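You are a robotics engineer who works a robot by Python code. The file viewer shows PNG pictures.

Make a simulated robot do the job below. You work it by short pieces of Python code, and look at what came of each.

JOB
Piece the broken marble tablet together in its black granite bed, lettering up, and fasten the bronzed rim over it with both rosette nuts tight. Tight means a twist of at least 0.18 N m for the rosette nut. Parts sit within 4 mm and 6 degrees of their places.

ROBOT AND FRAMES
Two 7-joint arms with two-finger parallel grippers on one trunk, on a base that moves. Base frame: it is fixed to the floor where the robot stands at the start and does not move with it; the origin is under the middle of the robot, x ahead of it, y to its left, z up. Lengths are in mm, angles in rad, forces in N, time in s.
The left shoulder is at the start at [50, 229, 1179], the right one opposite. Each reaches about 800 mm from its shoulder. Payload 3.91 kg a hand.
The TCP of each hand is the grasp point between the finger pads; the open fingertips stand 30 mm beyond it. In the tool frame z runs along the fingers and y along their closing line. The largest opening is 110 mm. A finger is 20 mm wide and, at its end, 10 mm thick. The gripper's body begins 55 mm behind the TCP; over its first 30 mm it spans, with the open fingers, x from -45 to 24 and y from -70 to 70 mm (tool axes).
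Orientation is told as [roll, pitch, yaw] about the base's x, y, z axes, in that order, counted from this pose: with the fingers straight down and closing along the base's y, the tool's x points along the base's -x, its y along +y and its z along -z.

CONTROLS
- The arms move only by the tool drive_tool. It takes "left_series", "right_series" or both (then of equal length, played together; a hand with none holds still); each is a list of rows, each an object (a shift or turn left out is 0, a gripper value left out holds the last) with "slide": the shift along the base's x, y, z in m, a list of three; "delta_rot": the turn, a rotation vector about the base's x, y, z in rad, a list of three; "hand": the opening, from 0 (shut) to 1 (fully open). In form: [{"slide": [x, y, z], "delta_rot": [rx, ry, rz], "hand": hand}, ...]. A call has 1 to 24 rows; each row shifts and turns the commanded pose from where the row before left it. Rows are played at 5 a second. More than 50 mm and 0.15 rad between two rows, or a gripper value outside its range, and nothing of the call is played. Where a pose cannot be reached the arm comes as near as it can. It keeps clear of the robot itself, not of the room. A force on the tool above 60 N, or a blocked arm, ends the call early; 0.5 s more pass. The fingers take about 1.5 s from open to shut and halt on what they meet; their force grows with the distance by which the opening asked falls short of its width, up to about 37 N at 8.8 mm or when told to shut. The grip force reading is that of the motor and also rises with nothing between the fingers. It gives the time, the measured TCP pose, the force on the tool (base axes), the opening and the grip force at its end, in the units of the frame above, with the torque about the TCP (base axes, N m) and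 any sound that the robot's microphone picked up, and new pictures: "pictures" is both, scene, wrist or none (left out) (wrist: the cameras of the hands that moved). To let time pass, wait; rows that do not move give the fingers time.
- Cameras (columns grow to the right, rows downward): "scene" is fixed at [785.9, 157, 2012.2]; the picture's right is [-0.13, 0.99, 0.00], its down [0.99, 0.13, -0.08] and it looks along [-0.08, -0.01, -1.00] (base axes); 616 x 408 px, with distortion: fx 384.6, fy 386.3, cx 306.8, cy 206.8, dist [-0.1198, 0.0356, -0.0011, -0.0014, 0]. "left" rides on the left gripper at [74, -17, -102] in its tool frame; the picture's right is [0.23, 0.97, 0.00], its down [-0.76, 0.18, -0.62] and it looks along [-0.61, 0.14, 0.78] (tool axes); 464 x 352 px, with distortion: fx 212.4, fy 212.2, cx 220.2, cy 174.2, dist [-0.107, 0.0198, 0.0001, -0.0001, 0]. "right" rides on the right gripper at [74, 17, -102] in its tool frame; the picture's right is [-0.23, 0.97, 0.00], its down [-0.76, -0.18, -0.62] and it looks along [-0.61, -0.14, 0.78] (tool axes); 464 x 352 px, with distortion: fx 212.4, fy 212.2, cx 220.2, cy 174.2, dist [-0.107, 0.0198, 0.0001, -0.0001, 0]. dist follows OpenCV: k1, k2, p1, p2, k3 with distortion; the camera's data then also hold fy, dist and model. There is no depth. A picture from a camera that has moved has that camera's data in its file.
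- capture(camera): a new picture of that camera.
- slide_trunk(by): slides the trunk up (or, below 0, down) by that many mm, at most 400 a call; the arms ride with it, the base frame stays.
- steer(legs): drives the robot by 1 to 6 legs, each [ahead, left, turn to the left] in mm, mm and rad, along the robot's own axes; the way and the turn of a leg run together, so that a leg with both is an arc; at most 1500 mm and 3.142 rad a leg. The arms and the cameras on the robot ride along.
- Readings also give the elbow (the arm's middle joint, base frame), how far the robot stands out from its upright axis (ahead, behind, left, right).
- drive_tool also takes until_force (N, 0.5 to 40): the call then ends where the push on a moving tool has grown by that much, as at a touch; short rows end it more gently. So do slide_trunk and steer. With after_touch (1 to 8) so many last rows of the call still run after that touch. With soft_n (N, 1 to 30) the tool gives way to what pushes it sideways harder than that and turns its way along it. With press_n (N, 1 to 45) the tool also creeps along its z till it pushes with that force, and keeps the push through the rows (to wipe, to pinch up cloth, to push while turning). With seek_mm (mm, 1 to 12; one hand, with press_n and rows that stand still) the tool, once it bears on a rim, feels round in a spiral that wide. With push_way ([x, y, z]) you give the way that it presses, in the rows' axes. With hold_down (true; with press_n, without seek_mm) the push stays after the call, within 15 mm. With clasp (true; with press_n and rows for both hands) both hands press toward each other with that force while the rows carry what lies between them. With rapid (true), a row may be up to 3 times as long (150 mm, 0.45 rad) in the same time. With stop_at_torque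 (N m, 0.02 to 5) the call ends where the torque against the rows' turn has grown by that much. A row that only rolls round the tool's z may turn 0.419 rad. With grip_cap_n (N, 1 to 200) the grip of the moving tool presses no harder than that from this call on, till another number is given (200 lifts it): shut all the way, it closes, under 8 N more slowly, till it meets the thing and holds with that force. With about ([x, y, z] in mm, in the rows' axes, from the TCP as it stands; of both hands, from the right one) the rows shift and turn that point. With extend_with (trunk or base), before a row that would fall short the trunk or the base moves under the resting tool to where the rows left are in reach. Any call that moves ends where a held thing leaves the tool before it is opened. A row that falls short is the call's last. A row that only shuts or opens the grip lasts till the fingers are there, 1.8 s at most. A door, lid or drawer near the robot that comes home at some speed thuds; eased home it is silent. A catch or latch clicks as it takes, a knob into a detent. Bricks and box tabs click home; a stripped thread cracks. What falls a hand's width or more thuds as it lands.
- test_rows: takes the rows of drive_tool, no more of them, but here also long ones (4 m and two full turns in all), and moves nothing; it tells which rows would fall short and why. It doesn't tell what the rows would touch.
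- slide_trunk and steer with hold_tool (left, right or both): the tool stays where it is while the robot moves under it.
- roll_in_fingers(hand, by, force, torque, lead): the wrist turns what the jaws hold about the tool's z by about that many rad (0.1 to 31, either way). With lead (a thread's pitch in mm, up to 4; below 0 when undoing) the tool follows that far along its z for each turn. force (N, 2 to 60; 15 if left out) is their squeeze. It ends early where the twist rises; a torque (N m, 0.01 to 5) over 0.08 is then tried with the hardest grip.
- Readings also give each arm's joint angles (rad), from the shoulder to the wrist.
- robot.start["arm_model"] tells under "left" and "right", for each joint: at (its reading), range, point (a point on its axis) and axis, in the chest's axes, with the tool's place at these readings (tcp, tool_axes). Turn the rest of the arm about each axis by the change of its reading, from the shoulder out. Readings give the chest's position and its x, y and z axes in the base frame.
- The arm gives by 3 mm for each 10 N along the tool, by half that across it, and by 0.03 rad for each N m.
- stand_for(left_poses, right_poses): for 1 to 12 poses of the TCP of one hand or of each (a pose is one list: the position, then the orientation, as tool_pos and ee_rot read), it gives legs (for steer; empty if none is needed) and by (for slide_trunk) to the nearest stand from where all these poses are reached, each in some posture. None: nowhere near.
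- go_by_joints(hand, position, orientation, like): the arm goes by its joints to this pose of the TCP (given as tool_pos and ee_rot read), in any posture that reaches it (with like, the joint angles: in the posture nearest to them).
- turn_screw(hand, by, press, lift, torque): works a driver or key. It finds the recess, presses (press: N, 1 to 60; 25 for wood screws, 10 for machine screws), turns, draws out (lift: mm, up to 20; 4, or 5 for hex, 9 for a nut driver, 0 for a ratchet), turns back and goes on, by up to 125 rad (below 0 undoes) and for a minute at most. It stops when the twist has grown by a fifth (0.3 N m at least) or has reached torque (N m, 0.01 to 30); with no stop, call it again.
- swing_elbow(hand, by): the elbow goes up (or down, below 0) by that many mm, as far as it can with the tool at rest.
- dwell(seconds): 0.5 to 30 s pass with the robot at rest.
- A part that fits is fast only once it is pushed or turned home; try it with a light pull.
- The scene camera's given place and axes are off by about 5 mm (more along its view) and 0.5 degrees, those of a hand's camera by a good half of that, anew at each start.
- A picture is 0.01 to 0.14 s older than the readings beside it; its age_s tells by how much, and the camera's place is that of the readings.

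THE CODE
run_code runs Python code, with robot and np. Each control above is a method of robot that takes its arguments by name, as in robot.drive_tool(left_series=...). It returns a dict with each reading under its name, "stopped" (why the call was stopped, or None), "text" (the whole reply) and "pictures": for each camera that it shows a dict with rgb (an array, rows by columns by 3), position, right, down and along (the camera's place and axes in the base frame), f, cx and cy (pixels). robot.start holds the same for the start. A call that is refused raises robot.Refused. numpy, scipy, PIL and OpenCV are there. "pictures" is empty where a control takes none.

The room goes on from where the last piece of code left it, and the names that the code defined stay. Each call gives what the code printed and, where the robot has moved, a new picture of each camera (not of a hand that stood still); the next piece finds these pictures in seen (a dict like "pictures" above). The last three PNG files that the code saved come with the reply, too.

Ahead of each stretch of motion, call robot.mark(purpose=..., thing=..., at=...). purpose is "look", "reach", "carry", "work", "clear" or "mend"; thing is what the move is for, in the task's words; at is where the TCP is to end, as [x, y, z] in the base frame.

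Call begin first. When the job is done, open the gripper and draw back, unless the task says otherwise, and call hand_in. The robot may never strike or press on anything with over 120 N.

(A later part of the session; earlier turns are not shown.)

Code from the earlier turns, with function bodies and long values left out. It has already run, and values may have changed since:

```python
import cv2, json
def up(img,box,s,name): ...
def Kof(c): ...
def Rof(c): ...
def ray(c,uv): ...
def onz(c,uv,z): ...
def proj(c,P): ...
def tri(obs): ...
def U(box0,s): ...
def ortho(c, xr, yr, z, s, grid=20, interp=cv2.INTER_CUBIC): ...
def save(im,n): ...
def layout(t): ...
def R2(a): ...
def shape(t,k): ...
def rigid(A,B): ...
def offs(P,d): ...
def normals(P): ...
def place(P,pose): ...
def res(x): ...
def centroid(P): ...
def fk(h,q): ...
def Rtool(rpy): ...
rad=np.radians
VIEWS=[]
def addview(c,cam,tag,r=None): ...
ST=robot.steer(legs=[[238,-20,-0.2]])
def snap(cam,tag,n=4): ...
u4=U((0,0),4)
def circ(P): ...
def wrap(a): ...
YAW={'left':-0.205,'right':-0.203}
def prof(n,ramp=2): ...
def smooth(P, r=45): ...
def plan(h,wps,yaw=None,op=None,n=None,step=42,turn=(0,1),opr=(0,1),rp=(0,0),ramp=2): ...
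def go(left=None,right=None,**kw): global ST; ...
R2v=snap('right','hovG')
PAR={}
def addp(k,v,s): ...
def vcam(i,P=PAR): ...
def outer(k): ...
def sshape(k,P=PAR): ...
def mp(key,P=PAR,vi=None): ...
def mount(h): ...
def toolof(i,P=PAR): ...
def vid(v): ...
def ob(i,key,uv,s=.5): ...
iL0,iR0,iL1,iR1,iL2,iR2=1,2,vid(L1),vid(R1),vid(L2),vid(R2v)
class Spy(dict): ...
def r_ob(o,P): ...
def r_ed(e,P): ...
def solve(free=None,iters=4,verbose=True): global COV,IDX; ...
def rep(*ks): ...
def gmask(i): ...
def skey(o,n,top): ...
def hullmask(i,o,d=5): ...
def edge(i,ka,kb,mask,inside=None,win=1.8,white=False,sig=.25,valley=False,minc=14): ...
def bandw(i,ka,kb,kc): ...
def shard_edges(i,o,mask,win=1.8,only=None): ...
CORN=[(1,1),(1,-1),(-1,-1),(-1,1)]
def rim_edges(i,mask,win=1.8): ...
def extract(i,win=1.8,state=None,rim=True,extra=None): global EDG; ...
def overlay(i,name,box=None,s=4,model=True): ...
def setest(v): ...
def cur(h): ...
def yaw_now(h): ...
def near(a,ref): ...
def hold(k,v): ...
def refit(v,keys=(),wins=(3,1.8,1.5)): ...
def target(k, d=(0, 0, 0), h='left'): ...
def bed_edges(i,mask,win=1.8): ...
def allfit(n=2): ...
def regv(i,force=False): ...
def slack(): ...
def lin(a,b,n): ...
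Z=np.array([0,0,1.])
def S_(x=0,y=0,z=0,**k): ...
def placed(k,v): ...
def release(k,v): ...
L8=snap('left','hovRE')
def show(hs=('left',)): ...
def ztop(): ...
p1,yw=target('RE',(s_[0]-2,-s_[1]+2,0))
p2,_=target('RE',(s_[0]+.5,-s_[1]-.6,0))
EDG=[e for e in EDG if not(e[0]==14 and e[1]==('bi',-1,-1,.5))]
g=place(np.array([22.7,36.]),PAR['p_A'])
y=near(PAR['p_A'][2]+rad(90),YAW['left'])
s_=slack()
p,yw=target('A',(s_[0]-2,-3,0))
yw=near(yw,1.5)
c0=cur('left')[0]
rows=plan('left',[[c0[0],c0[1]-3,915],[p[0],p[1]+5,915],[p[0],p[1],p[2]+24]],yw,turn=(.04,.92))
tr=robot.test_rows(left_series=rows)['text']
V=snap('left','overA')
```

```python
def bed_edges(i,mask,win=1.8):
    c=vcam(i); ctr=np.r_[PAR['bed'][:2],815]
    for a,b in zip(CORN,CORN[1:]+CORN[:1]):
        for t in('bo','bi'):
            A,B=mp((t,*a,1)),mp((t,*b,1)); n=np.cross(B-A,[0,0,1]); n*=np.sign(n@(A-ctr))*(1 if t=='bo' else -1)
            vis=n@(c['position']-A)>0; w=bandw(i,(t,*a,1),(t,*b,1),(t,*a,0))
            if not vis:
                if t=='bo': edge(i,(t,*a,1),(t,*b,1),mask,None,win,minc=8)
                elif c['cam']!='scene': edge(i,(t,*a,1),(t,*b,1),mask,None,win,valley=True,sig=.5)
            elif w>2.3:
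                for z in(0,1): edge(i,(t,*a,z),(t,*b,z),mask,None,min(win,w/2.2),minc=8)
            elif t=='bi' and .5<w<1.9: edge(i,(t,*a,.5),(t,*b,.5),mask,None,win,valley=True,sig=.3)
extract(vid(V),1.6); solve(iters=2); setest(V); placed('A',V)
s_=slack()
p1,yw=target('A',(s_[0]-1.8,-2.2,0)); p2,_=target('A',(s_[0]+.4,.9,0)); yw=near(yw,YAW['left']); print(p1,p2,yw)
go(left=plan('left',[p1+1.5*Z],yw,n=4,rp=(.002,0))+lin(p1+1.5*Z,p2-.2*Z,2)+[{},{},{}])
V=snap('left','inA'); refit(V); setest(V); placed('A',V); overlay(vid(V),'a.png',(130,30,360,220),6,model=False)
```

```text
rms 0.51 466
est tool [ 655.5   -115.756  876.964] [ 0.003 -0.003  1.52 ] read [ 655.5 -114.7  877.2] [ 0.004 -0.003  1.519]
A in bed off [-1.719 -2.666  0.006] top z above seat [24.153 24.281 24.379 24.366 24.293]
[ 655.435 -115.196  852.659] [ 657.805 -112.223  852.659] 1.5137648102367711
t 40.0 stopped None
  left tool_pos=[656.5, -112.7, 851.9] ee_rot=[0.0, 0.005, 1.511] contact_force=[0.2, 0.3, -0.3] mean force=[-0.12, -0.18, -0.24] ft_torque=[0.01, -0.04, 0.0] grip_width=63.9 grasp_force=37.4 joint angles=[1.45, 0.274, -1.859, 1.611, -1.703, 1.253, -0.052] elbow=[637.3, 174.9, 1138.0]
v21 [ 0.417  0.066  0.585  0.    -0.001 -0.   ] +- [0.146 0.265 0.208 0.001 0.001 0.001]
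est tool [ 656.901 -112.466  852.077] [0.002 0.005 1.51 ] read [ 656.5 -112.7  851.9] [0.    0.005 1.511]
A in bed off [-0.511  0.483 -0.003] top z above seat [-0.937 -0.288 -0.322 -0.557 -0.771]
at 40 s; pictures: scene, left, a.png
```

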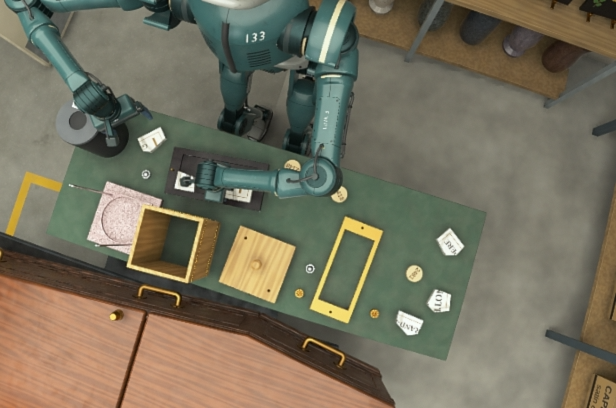

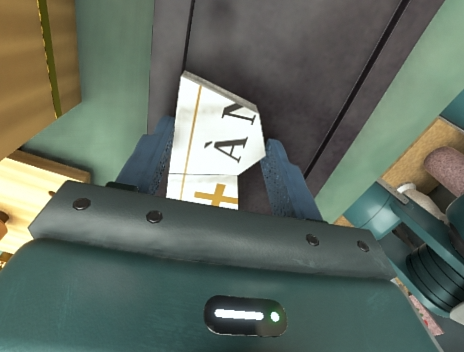

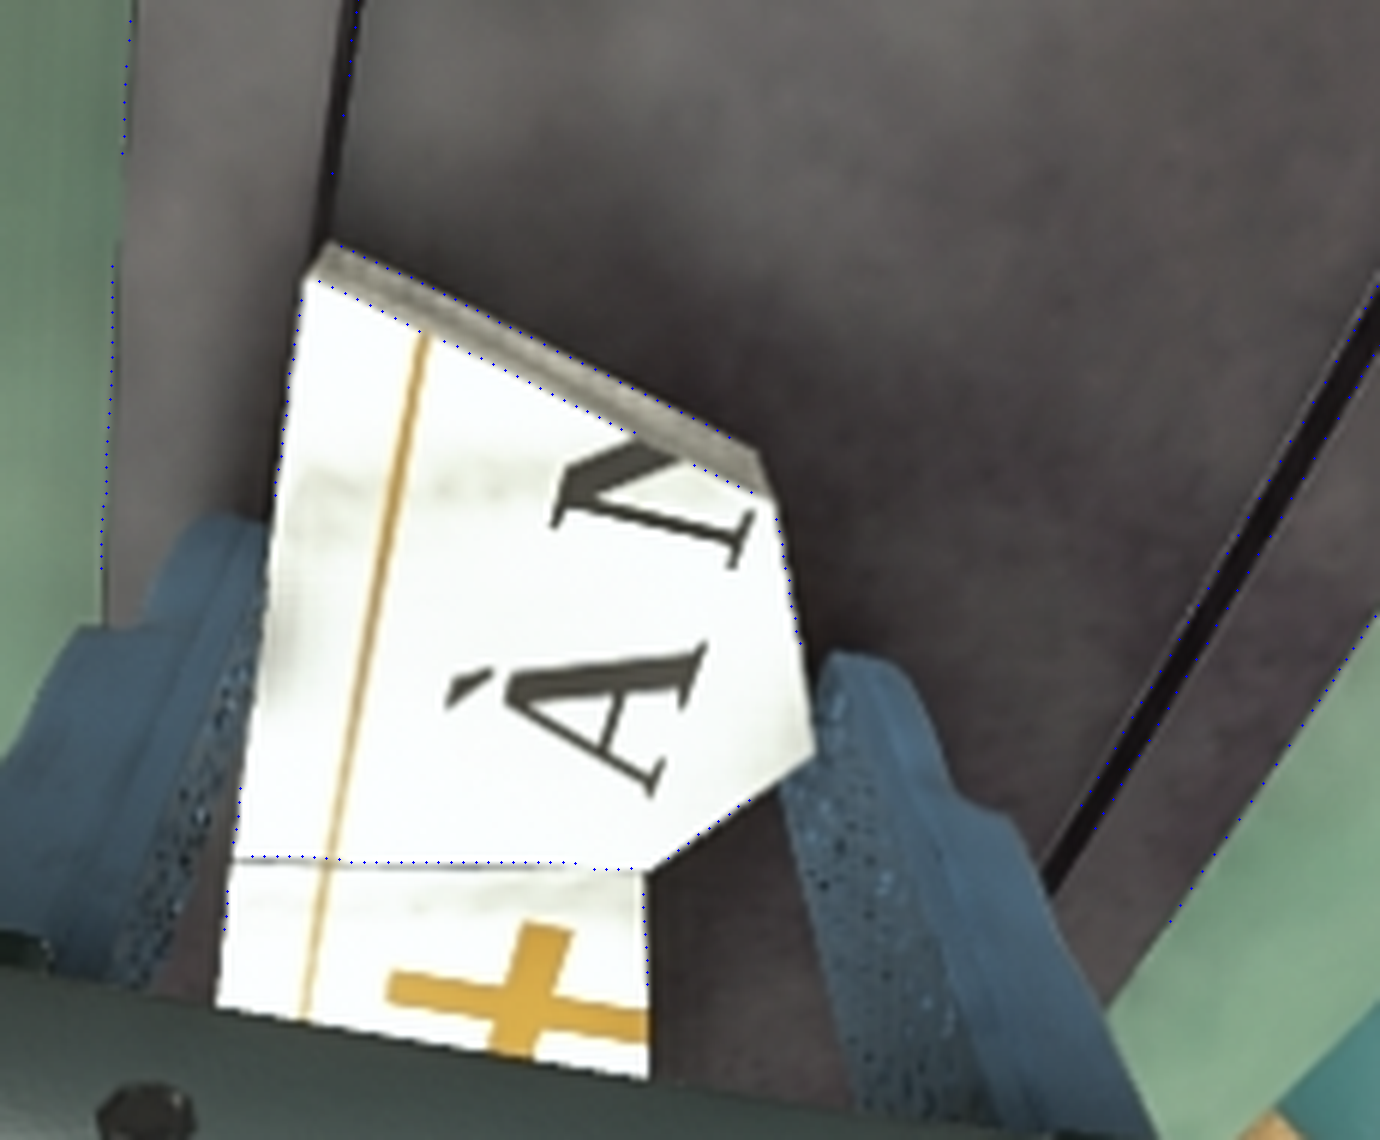

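```python
go(left=[S_(1.1,.1,0),{},{}])
V=snap('left','inA2'); refit(V); setest(V); release('A',V)
robot.mark(purpose='clear',thing='marble shard with A',at=[720,330,950])
go(left=[{'hand':75/110}])
V=snap('left','relA'); refit(V,['b_A']); setest(V); VrelA=V; overlay(vid(V),'a.png',model=False)
Sc1=robot.capture(camera='scene')['pictures']['scene']
g=place(np.array([-33,78.5]),PAR['p_G']); y=near(PAR['p_G'][2]+rad(180),YAW['right']); print(g,y); c0=cur('left')[0]
rl=plan('left',[[c0[0],c0[1],935],[720,330,950]],rad(135),op=95,opr=(.3,1),turn=(.25,1))
rr=plan('right',[[*g,940],[*g,878]],y,n=len(rl))
tr=robot.test_rows(left_series=rl,right_series=rr)['text']; print(len(rl),tr); assert tr.startswith('every')
c=vcam(iR2); ub=onz(c,[u4(1400,270),u4(1330,260),u4(1250,280),u4(1180,326),u4(1130,390),u4(1108,470)],PAR['zt'][0]); uc,ur=circ(ub); print('urn',uc,ur,np.linalg.norm(uc-g)-ur)
assert np.linalg.norm(uc-g)-ur>78
robot.mark(purpose='reach',thing='marble shard with G (right hand)',at=[float(g[0]),float(g[1]),836.])
go(left=rl+[{}],right=rr+[{}])
V=snap('right','hovG2'); refit(V,['p_G']); solve(iters=3); setest(V); overlay(vid(V),'b.png'); rep('T','gap','c_right','b_A')
```

```text
t 40.7 stopped None
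  left tool_pos=[657.8, -110.3, 852.5] ee_rot=[0.005, 0.004, 1.509] contact_force=[-2.5, -0.2, 0.2] mean force=[-1.84, 0.03, 0.47] ft_torque=[0.04, 0.03, 0.05] grip_width=63.9 grasp_force=36.5 joint angles=[1.449, 0.274, -1.859, 1.607, -1.7, 1.255, -0.056] elbow=[639.0, 174.6, 1135.0]
v22 [ 0.472  1.069 -0.32   0.     0.002 -0.001] +- [0.145 0.266 0.213 0.001 0.001 0.001]
est tool [ 657.837 -112.3    852.381] [0.004 0.004 1.511] read [ 657.8 -110.3  852.5] [0.005 0.004 1.509]
A in bed off [ 0.372  0.718 -0.002] top z above seat [-0.68  -0.068  0.003 -0.186 -0.418]
t 41.3 stopped None
  left tool_pos=[658.8, -111.4, 852.3] ee_rot=[-0.005, 0.001, 1.512] contact_force=[0.4, 0.5, 0.3] mean force=[-1.12, 0.01, 0.53] ft_torque=[0.01, -0.02, -0.02] grip_width=75.2 grasp_force=0.1 joint angles=[1.45, 0.274, -1.862, 1.609, -1.71, 1.253, -0.049] elbow=[639.3, 173.8, 1136.6]
v23 [-0.881  0.522 -0.806 -0.    -0.001 -0.002] +- [0.142 0.244 0.208 0.001 0.001 0.001]
b_A [0.513 0.249 0.002] +- [0.086 0.307 0.003]
est tool [ 659.06  -112.344  852.198] [-0.005  0.001  1.513] read [ 658.8 -111.4  852.3] [-0.005  0.001  1.512]
[ 531.593 -378.678] -2.5392063493559696
15 every row is in reach
urn [ 538.806 -533.043] 69.46042358630693 85.07229703592442
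t 44.8 stopped None
  left tool_pos=[720.4, 331.2, 947.5] ee_rot=[0.004, -0.002, 2.353] contact_force=[0.6, -0.3, 0.3] mean force=None ft_torque=[0.01, -0.02, -0.01] grip_width=95.2 grasp_force=0.1 joint angles=[1.658, 1.449, -1.798, 1.747, -1.581, 1.433, -0.286] elbow=[453.1, 456.1, 1178.9]
  right tool_pos=[531.6, -379.3, 876.8] ee_rot=[-0.001, 0.002, -2.542] contact_force=[-0.4, 0.1, -0.1] mean force=None ft_torque=[0.01, 0.0, 0.01] grip_width=101.7 grasp_force=0.0 joint angles=[1.412, 1.154, -1.792, 2.138, -1.829, 1.299, 0.223] elbow=[321.5, -575.6, 1151.8]
v24 [-0.868 -0.256 -0.206 -0.001 -0.001  0.001] +- [0.167 0.168 0.167 0.001 0.001 0.001]
p_G [ 603.177 -425.187    0.6  ] +- [0.155 0.211 0.003]
rms 0.58 513
  out 21 ('bi', 1, 1, 0.5) ('bi', 1, -1, 0.5) [3.4 3.2 3. ]
est tool [ 532.673 -379.273  877.527] [-0.001  0.002 -2.543] read [ 531.6 -379.3  876.8] [-0.001  0.002 -2.542]
T [240.637 110.375  68.207  -3.829 -56.07   36.482 -47.725 -14.65    0.011   4.109  57.802 -10.376  36.173   5.112   7.609 -18.034 -42.523  10.056 -64.609] +- [0.728 0.329 0.292 0.308 0.314 0.36  0.956 0.149 0.147 0.12  0.286 0.154 0.289 0.152 0.292 0.495 0.655 0.198 0.32 ]
gap [0.429] +- [0.151]
c_right [-0.554 -2.085  1.934 -0.006  0.001 -0.002] +- [0.27  0.352 0.391 0.001 0.001 0.001]
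b_A [0.675 0.245 0.003] +- [0.181 0.386 0.003]
at 45 s; pictures: scene, right, left, a.png, b.png
```

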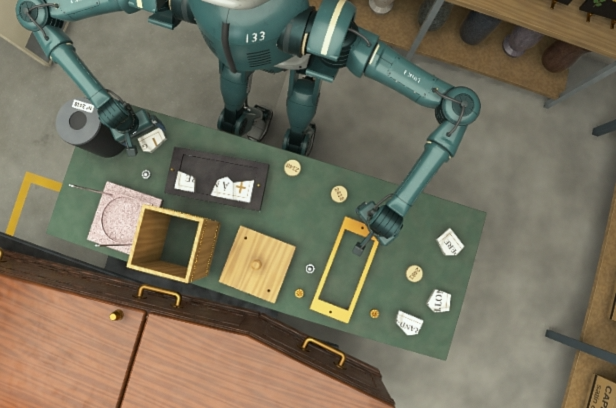

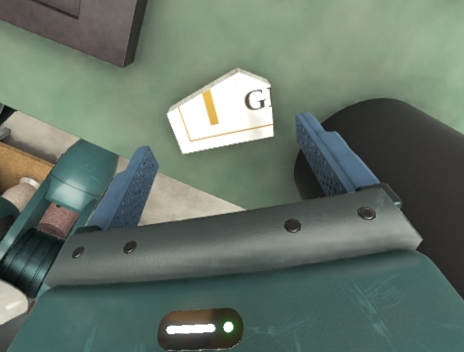

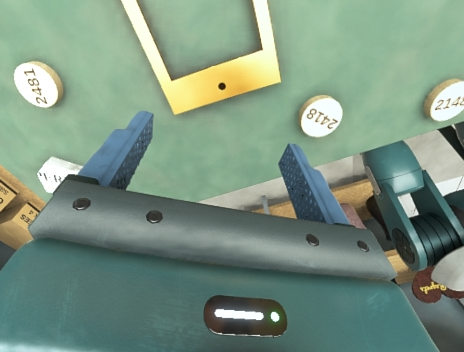

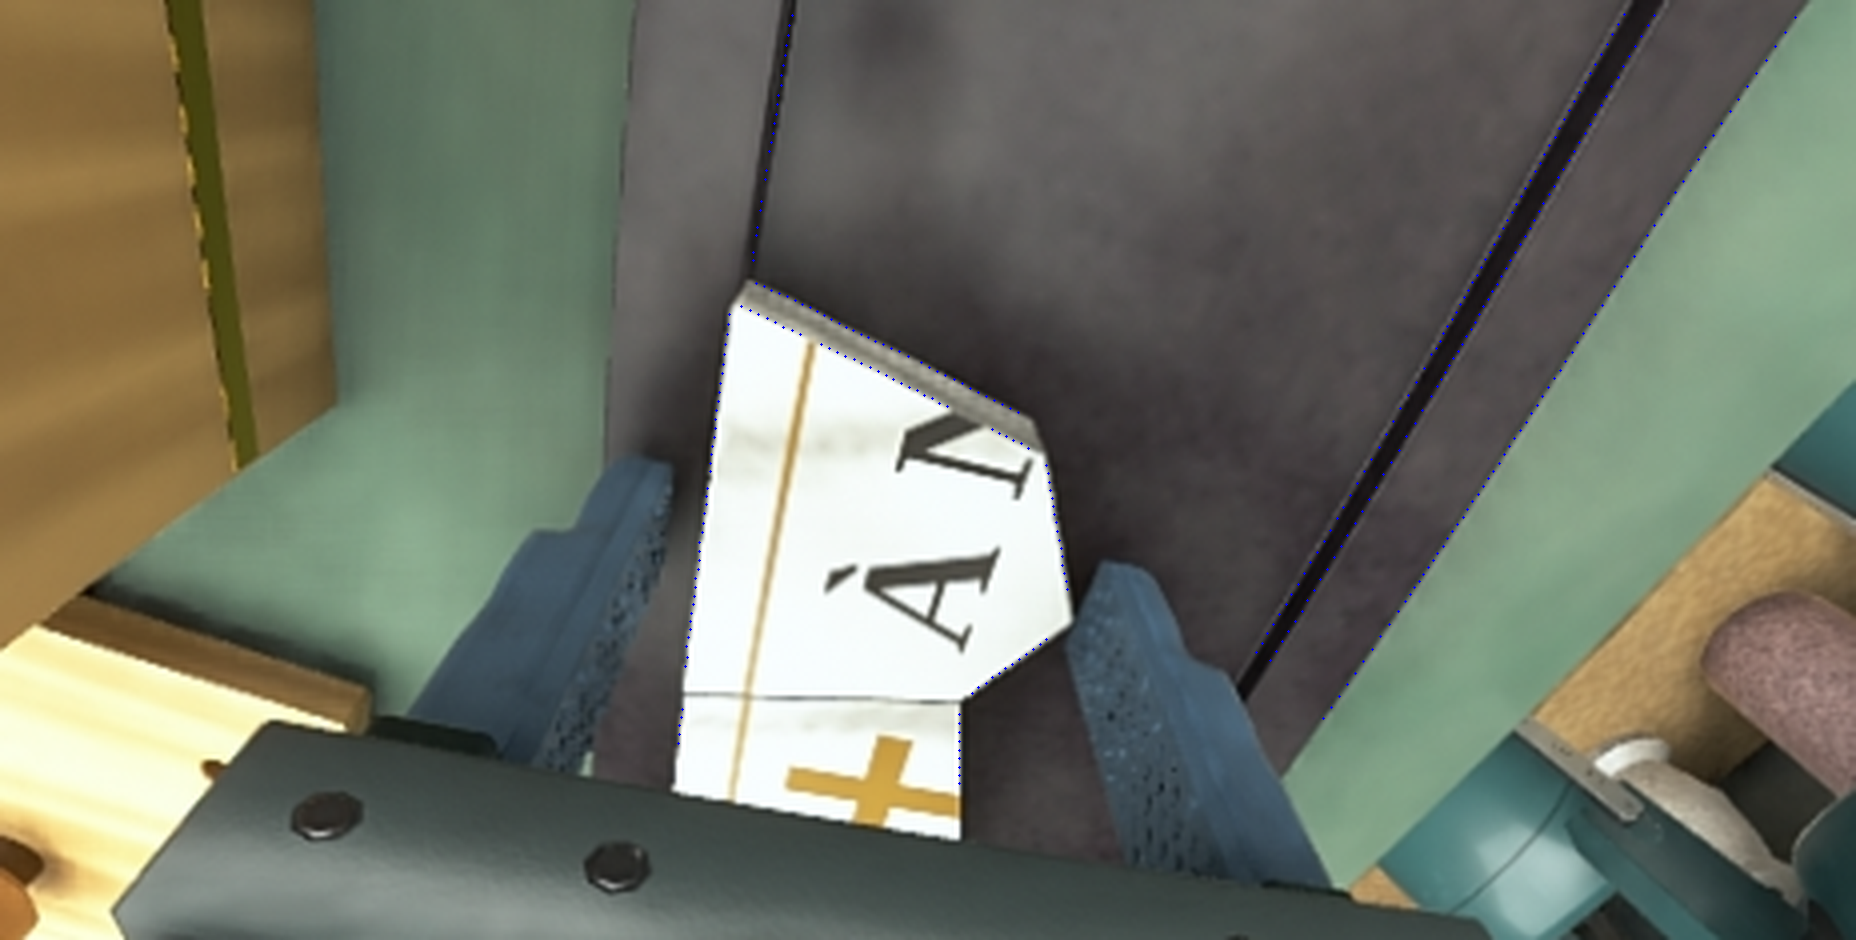

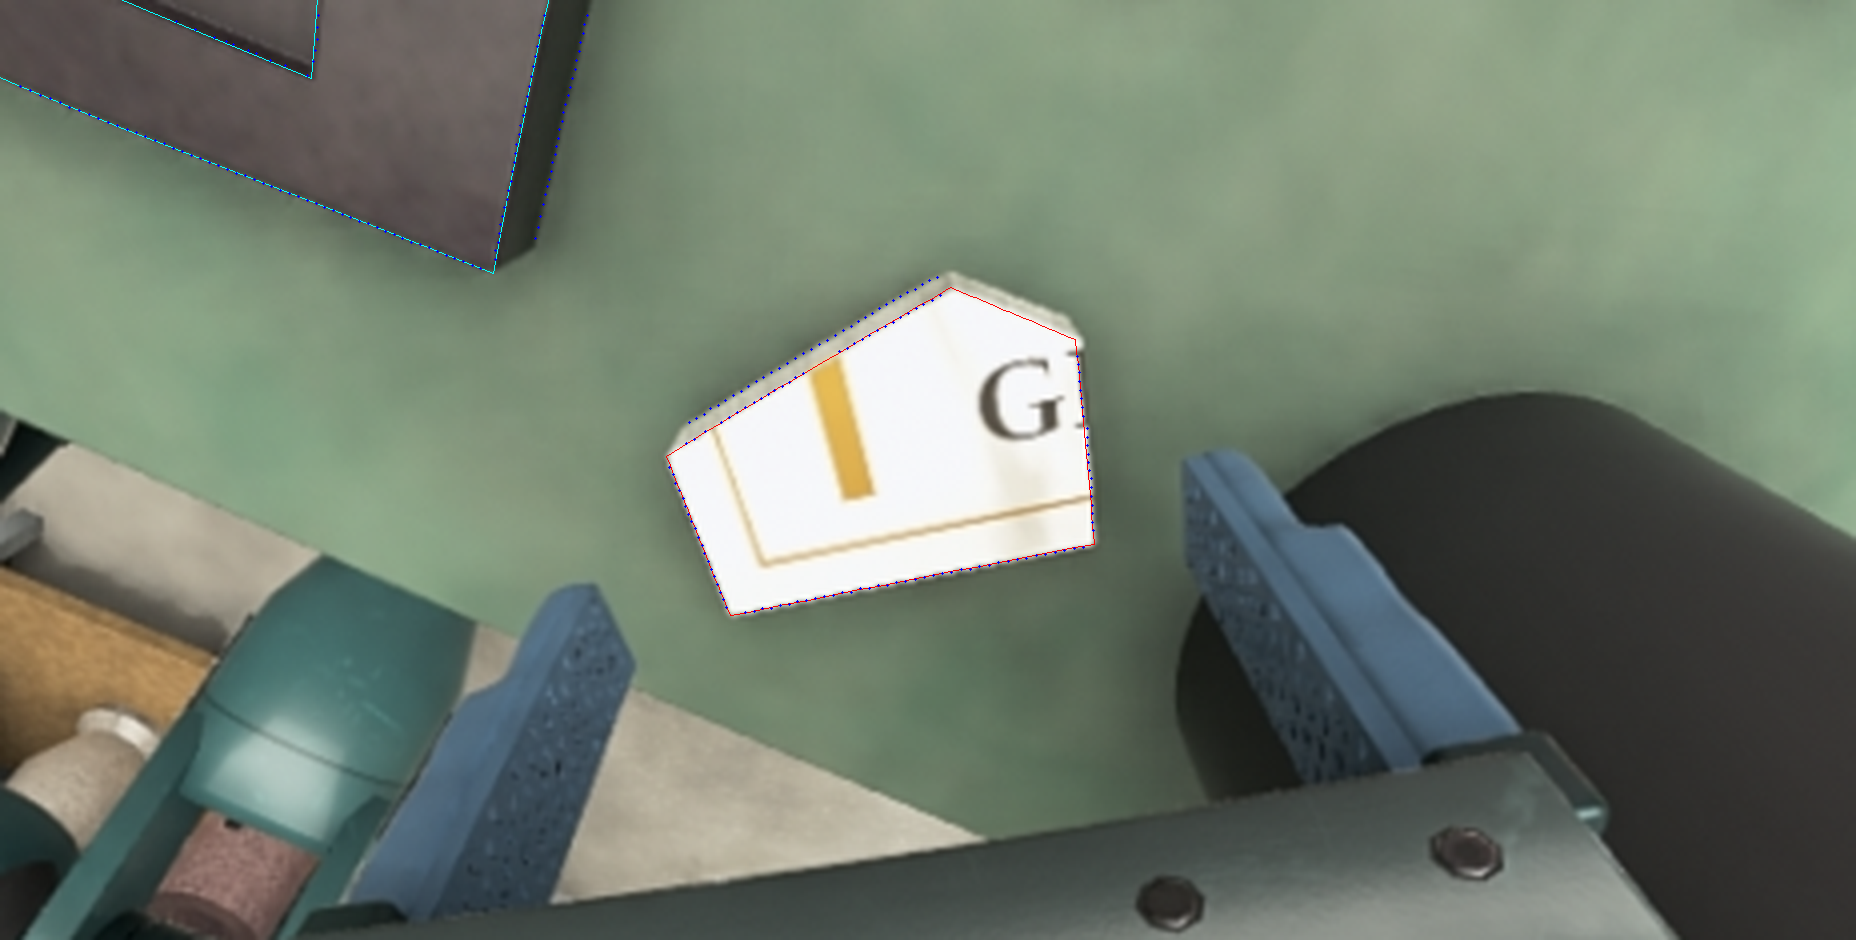

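```python
Vl=snap('left','way'); refit(Vl); ob(vid(Vl),('rh',1),(222,86),.6)
ob(vid(V),('s','G','V2',1),u4(1083,344),.5)
g=place(np.array([-32,78.5]),PAR['p_G']); y=near(PAR['p_G'][2]+rad(180),YAW['right'])
go(right=plan('right',[[*g,855],[*g,ztop()+22.5]],y,step=20)+[{}]+[{'hand':0}])
V=snap('right','gripG'); hold('G',V); setest(V); overlay(vid(V),'a.png')
assert 79<ST['right_grip_width']<86
s_=slack(); p,yw=target('G',(-3,0,0)); yw=near(yw,-np.pi); print(p,yw); c0=cur('right')[0]
robot.mark(purpose='carry',thing='marble shard with G',at=[float(x) for x in p])
rows=plan('right',[[c0[0],c0[1]+3,925],[p[0]-3,p[1]-5,920],[p[0],p[1],p[2]+24]],yw,turn=(.15,.92)); tr=robot.test_rows(right_series=rows)['text']; print(len(rows),tr)
assert tr.startswith('every')
go(right=rows+[{},{}])
V=snap('right','overG'); refit(V); solve(iters=3); setest(V); placed('G',V); overlay(vid(V),'b.png'); rep('bi','T','gap','b_X','b_A','b_RE')
```

```text
v25 [-0.562  0.88  -0.706 -0.001  0.    -0.001] +- [0.211 0.21  0.254 0.001 0.001 0.001]
t 47.1 stopped None
  right tool_pos=[531.7, -377.9, 835.9] ee_rot=[0.001, 0.002, -2.542] contact_force=[-0.7, -0.5, -0.8] mean force=[0.03, 0.14, -0.01] ft_torque=[0.06, 0.05, 0.0] grip_width=82.8 grasp_force=37.5 joint angles=[1.358, 1.107, -1.864, 2.077, -1.909, 1.201, 0.244] elbow=[329.6, -572.7, 1139.7]
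v26 [-0.118  0.38   0.61  -0.001 -0.    -0.   ] +- [0.179 0.169 0.251 0.001 0.001 0.001]
h_G [ -0.97    1.647   3.146 -22.595   0.003   0.001] +- [0.101 0.1   0.003 0.218 0.003 0.003]
est tool [ 532.659 -377.584  835.595] [ 0.001  0.003 -2.542] read [ 531.7 -377.9  835.9] [ 0.001  0.002 -2.542]
[602.58  -67.611 852.476] -3.2023193444713405
12 every row is in reach
t 50.0 stopped None
  right tool_pos=[602.3, -68.0, 877.7] ee_rot=[0.002, -0.004, 3.08] contact_force=[0.0, -0.6, -2.5] mean force=[0.45, 0.08, -2.4] ft_torque=[0.0, -0.01, -0.02] grip_width=82.8 grasp_force=36.5 joint angles=[1.368, 0.117, -1.723, 1.689, -1.791, 1.426, 1.459] elbow=[531.0, -356.1, 1114.5]
v27 [-1.412  0.176  0.162  0.002 -0.     0.002] +- [0.111 0.112 0.084 0.001 0.001 0.   ]
rms 0.63 552
  out 24 ('s', 'G', 'V2', 1)  [-3.2 -2.4]
  out 21 ('bi', 1, 1, 0.5) ('bi', 1, -1, 0.5) [3.5 3.3 3.1]
  out 26 ('bi', -1, -1, 0) ('bi', -1, 1, 0) [2.4 2.6 2.8]
  out 26 ('bi', -1, -1, 1) ('bi', -1, 1, 1) [-3.7 -4.4]
est tool [602.268 -68.123 875.849] [ 0.001 -0.004  3.081] read [602.3 -68.  877.7] [ 0.002 -0.004  3.08 ]
G in bed off [-3.067 -0.498  0.   ] top z above seat [23.417 23.278 23.158 23.187 23.343]
bi [110.84  241.614] +- [0.088 0.179]
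T [240.795 110.499  68.221  -3.977 -56.093  36.602 -47.791 -14.594  -0.033   4.071  57.78  -10.293  36.137   5.073   7.526 -17.923 -42.525  10.193 -64.59 ] +- [0.679 0.304 0.281 0.294 0.302 0.315 0.935 0.101 0.14  0.097 0.275 0.121 0.268 0.14  0.278 0.479 0.602 0.164 0.294]
gap [0.54] +- [0.132]
b_X [0.061 0.052 0.005] +- [0.157 0.345 0.002]
b_A [ 0.563 -0.013  0.004] +- [0.16  0.269 0.003]
b_RE [ 0.173 -0.325 -0.001] +- [0.17  0.356 0.003]
at 50 s; pictures: scene, right, a.png, b.png
```

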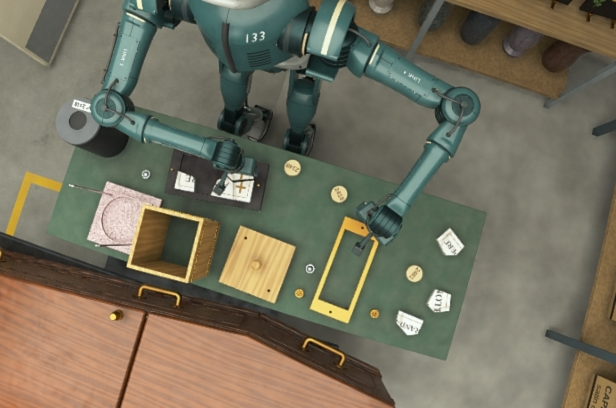

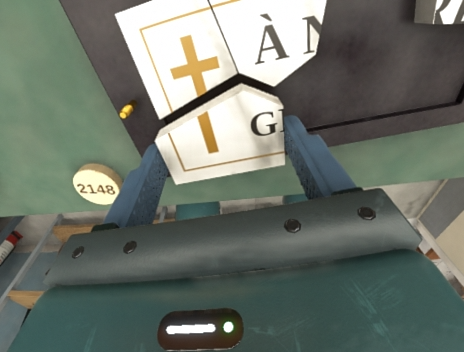

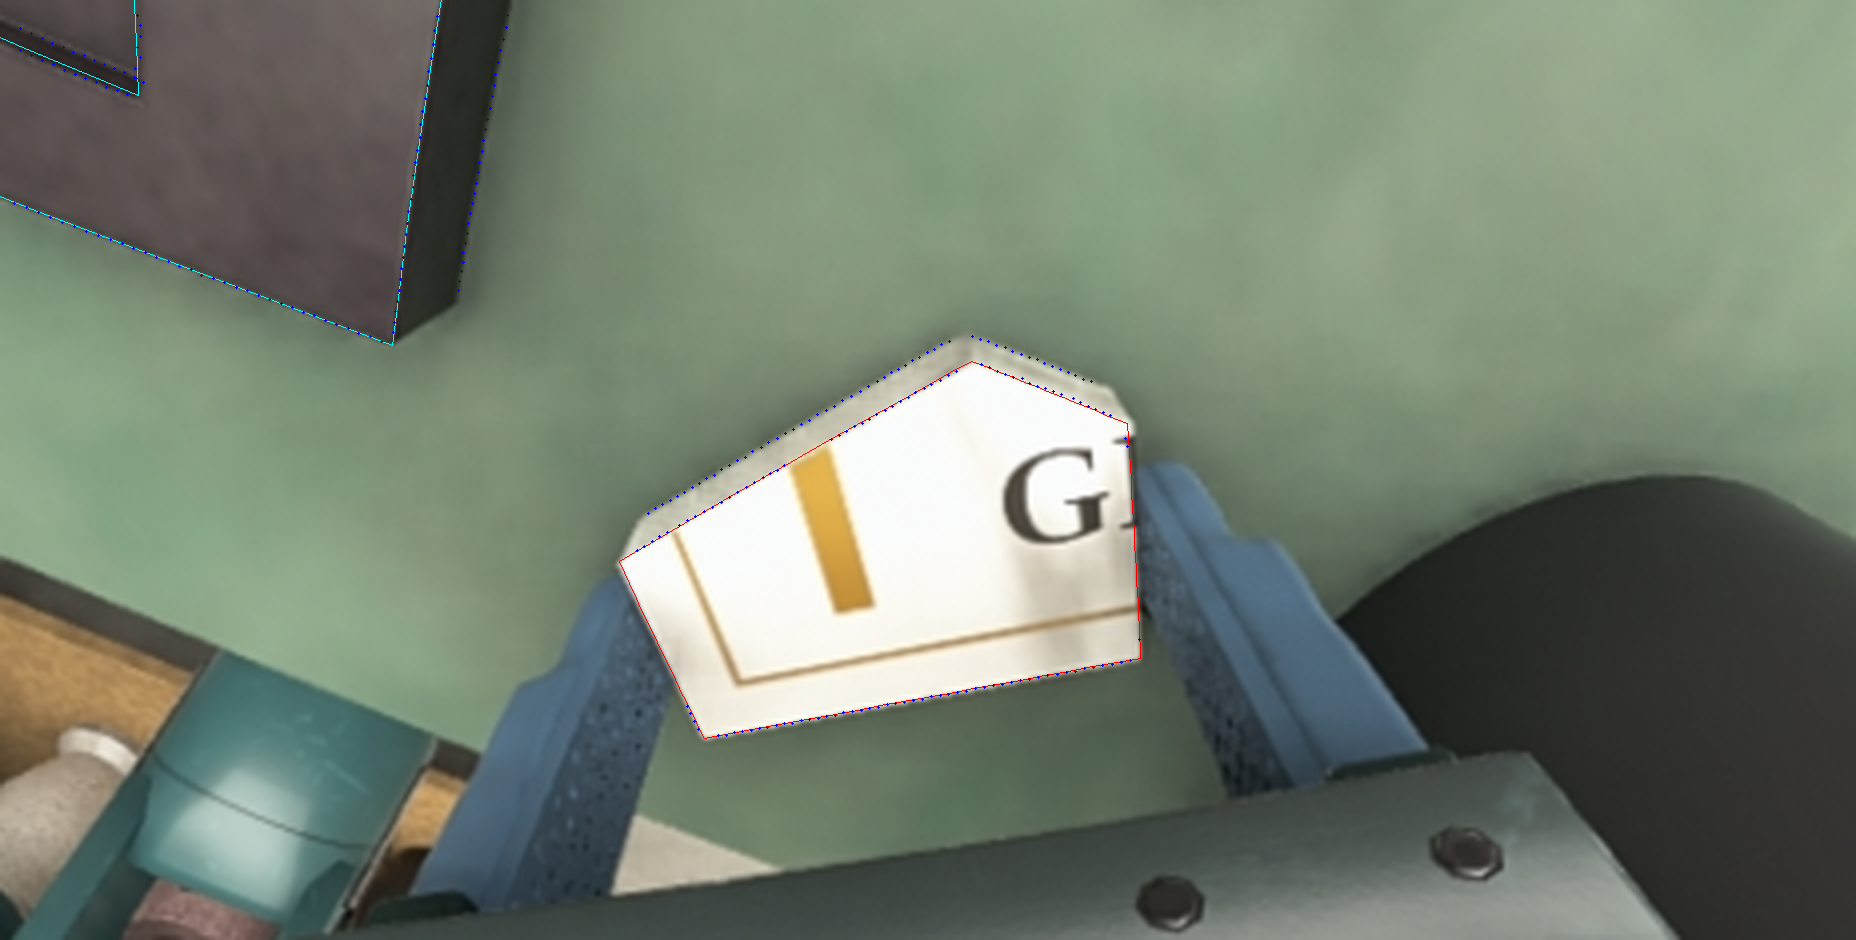

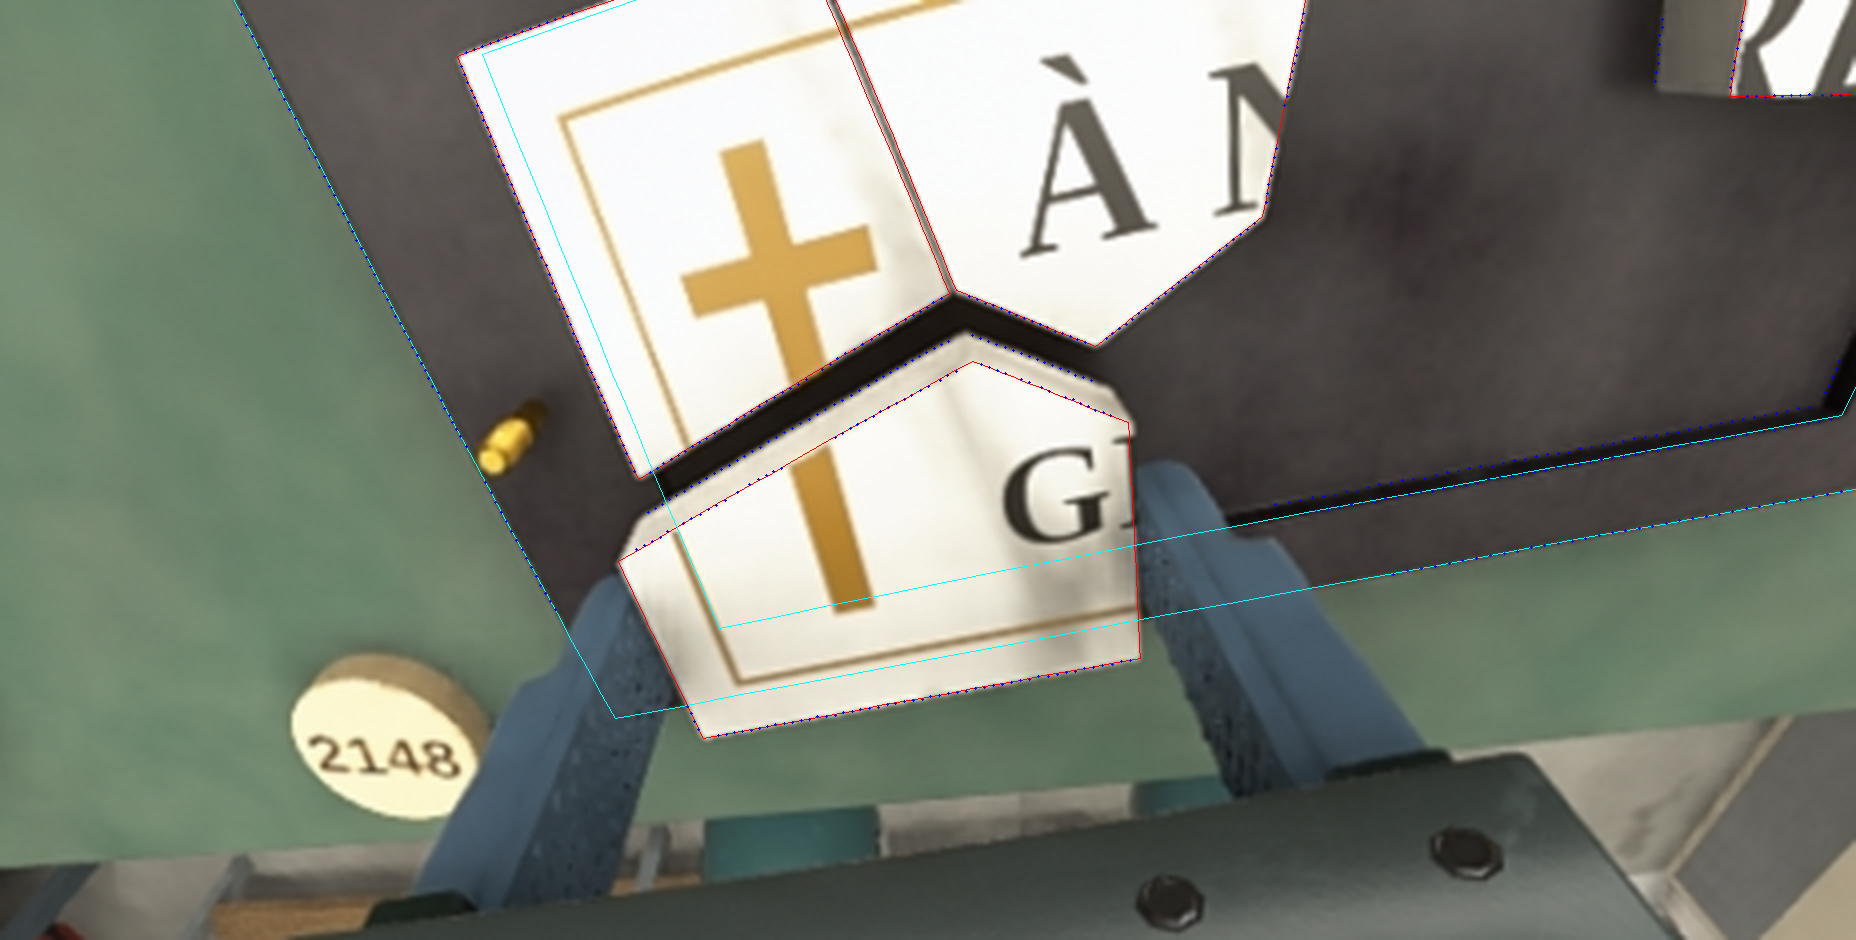

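```python
ob(vid(V),('st',1),u4(490,462),.4)
pa,yw=target('G',(-2,-.3,0)); pb,_=target('G',(1.0,-.3,0)); pc,_=target('G',(.3,.5,0)); yw=near(yw,YAW['right'])
rows=plan('right',[pa+10*Z],yw,n=3,rp=(.002,0))+lin(pa+10*Z,pb+7.5*Z,1)+lin(pb+7.5*Z,pb+2*Z,3)+lin(pb+2*Z,pc,1)+[{},{}]
go(right=rows,until_force=9)
V=snap('right','inG'); refit(V); setest(V); placed('G',V); overlay(vid(V),'a.png',(90,0,360,200),6,model=False)
```

```text
t 52.2 stopped None
  right tool_pos=[604.2, -66.6, 854.0] ee_rot=[0.001, 0.003, 3.082] contact_force=[0.9, -0.8, -1.6] mean force=[0.31, -0.1, -1.54] ft_torque=[0.03, -0.01, 0.0] grip_width=82.8 grasp_force=36.6 joint angles=[1.333, 0.108, -1.752, 1.655, -1.833, 1.388, 1.447] elbow=[530.1, -352.0, 1102.8]
v28 [-1.114 -0.068  1.076 -0.     0.001  0.001] +- [0.109 0.102 0.076 0.001 0.001 0.   ]
est tool [605.074 -67.601 853.695] [-0.     0.003  3.082] read [604.2 -66.6 854. ] [0.001 0.003 3.082]
G in bed off [-0.122  0.214  0.001] top z above seat [1.143 1.309 1.238 1.129 0.945]
at 52 s; pictures: scene, right, a.png
```

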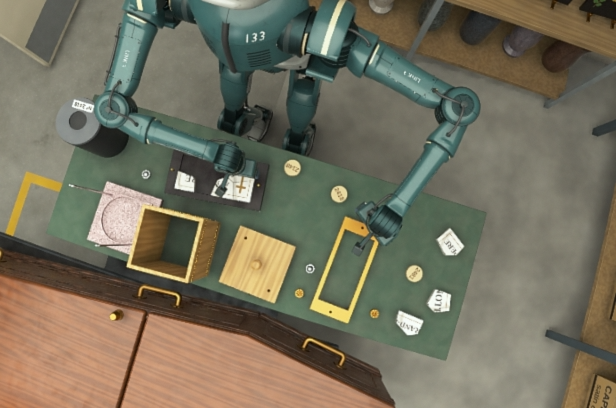

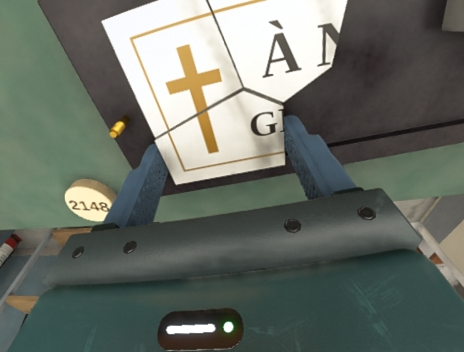

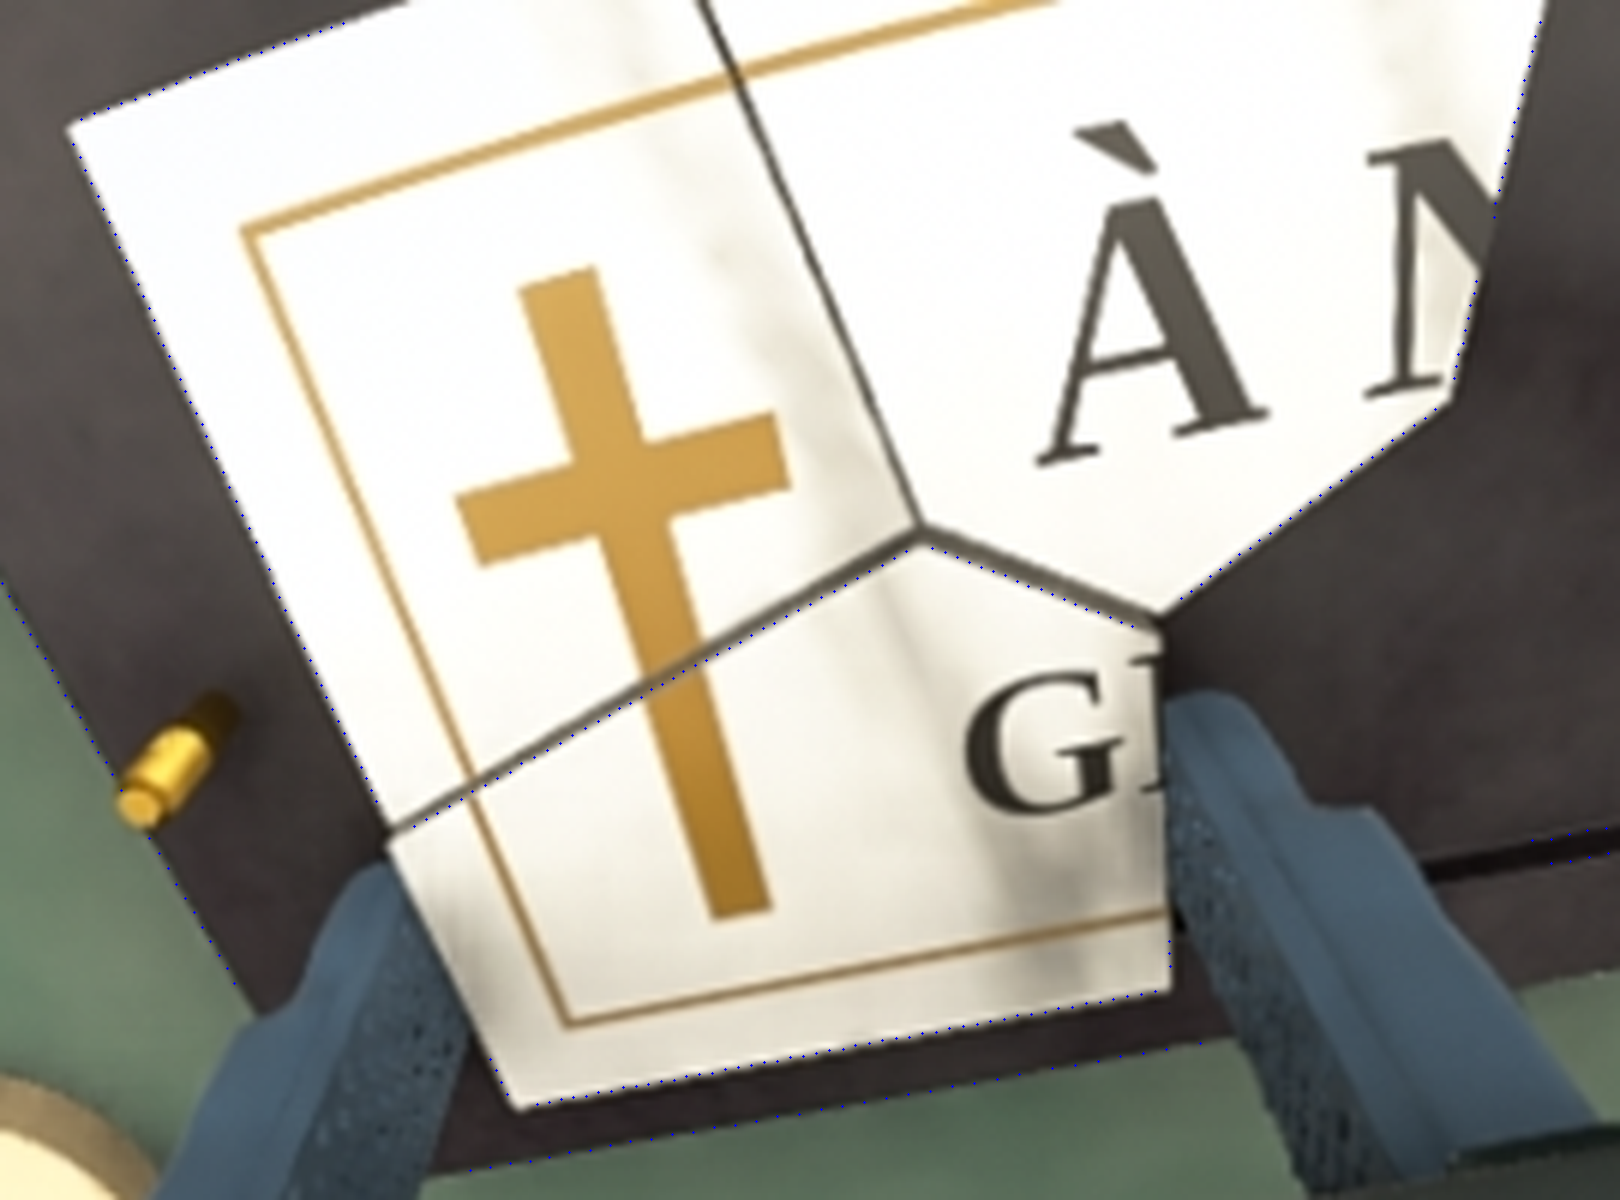

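```python
release('G',V)
go(right=[S_(.1,.2,-1.0),{},{'hand':94/110}])
V=snap('right','relG'); refit(V,['b_G']); setest(V); overlay(vid(V),'a.png',model=False); c0=cur('right')[0]
robot.mark(purpose='clear',thing='marble shard with G',at=[450,-385,1050])
rows=plan('right',[[c0[0],c0[1],940],[450,-385,1050]]); tr=robot.test_rows(right_series=rows)['text']; print(len(rows),tr); assert tr.startswith('every')
go(right=rows)
Rp=snap('right','park')
vh=[v for v in VIEWS if v['tag']=='hovG2'][0]; vg=[v for v in VIEWS if v['tag']=='gripG'][0]
save(np.hstack([cv2.resize(v['rgb'][20:352,0:160],None,fx=3,fy=3,interpolation=cv2.INTER_CUBIC) for v in (R2v,vh,Rp)]+[cv2.resize(Vl['rgb'][20:352,320:464],None,fx=3,fy=3,interpolation=cv2.INTER_CUBIC)]),'b.png')
print(ST['text'])
```

```text
G in bed off [-0.122  0.214  0.001] top z above seat [1.143 1.309 1.238 1.129 0.945]
t 53.2 stopped None
  right tool_pos=[604.0, -65.9, 852.8] ee_rot=[0.001, 0.003, 3.082] contact_force=[-0.1, -0.5, 0.8] mean force=[-0.07, -0.34, -0.37] ft_torque=[0.01, -0.03, -0.01] grip_width=94.3 grasp_force=0.1 joint angles=[1.33, 0.106, -1.754, 1.648, -1.833, 1.386, 1.443] elbow=[532.2, -353.6, 1106.3]
v29 [-0.079  0.691  1.174 -0.001 -0.001 -0.   ] +- [0.108 0.1   0.07  0.001 0.001 0.   ]
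b_G [0.938 0.446 0.007] +- [0.119 0.092 0.004]
est tool [605.936 -67.421 852.572] [0.    0.003 3.082] read [604.  -65.9 852.8] [0.001 0.003 3.082]
13 every row is in reach
t 56.3 stopped None
  right tool_pos=[448.9, -382.6, 1051.1] ee_rot=[0.002, 0.0, 3.082] contact_force=[-0.7, 0.0, 0.7] mean force=None ft_torque=[-0.01, 0.03, -0.01] grip_width=94.3 grasp_force=0.0 joint angles=[1.644, 1.44, -1.375, 2.456, -1.356, 1.735, 0.89] elbow=[236.3, -591.0, 1190.5]
t: 56.3
left_tool_pos: [719.3, 331.4, 948.5]
left_ee_rot: [0.003, -0.004, 2.351]
left_contact_force: [-0.3, 0.2, 0.5]
left_ft_torque: [0.0, 0.02, 0.0]
left_grip_width: 95.2
left_grasp_force: 0.1
left_joint angles: [1.656, 1.447, -1.799, 1.749, -1.583, 1.429, -0.284]
left_elbow: [448.5, 458.6, 1182.4]
right_tool_pos: [448.9, -382.6, 1051.1]
right_ee_rot: [0.002, 0.0, 3.082]
right_contact_force: [-0.7, 0.0, 0.7]
right_ft_torque: [-0.01, 0.03, -0.01]
right_grip_width: 94.3
right_grasp_force: 0.0
right_joint angles: [1.644, 1.44, -1.375, 2.456, -1.356, 1.735, 0.89]
right_elbow: [236.3, -591.0, 1190.5]
right joints allow a turn about the tool's z of: [2.094, -3.84]
trunk travel left (down, up): [-400.0, 103.0]
robot x, y, heading: [234.6, -43.3, -0.209]
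stands out: [493.0, 295.0, 591.0, 596.0]
chest position: [238.4, -43.5, 1180.9]
chest axes: [[0.9791, -0.2033, -0.0001], [0.2033, 0.9791, 0.0], [0.0001, 0.0, 1.0]]
at 56 s; pictures: scene, right, a.png, b.png
```

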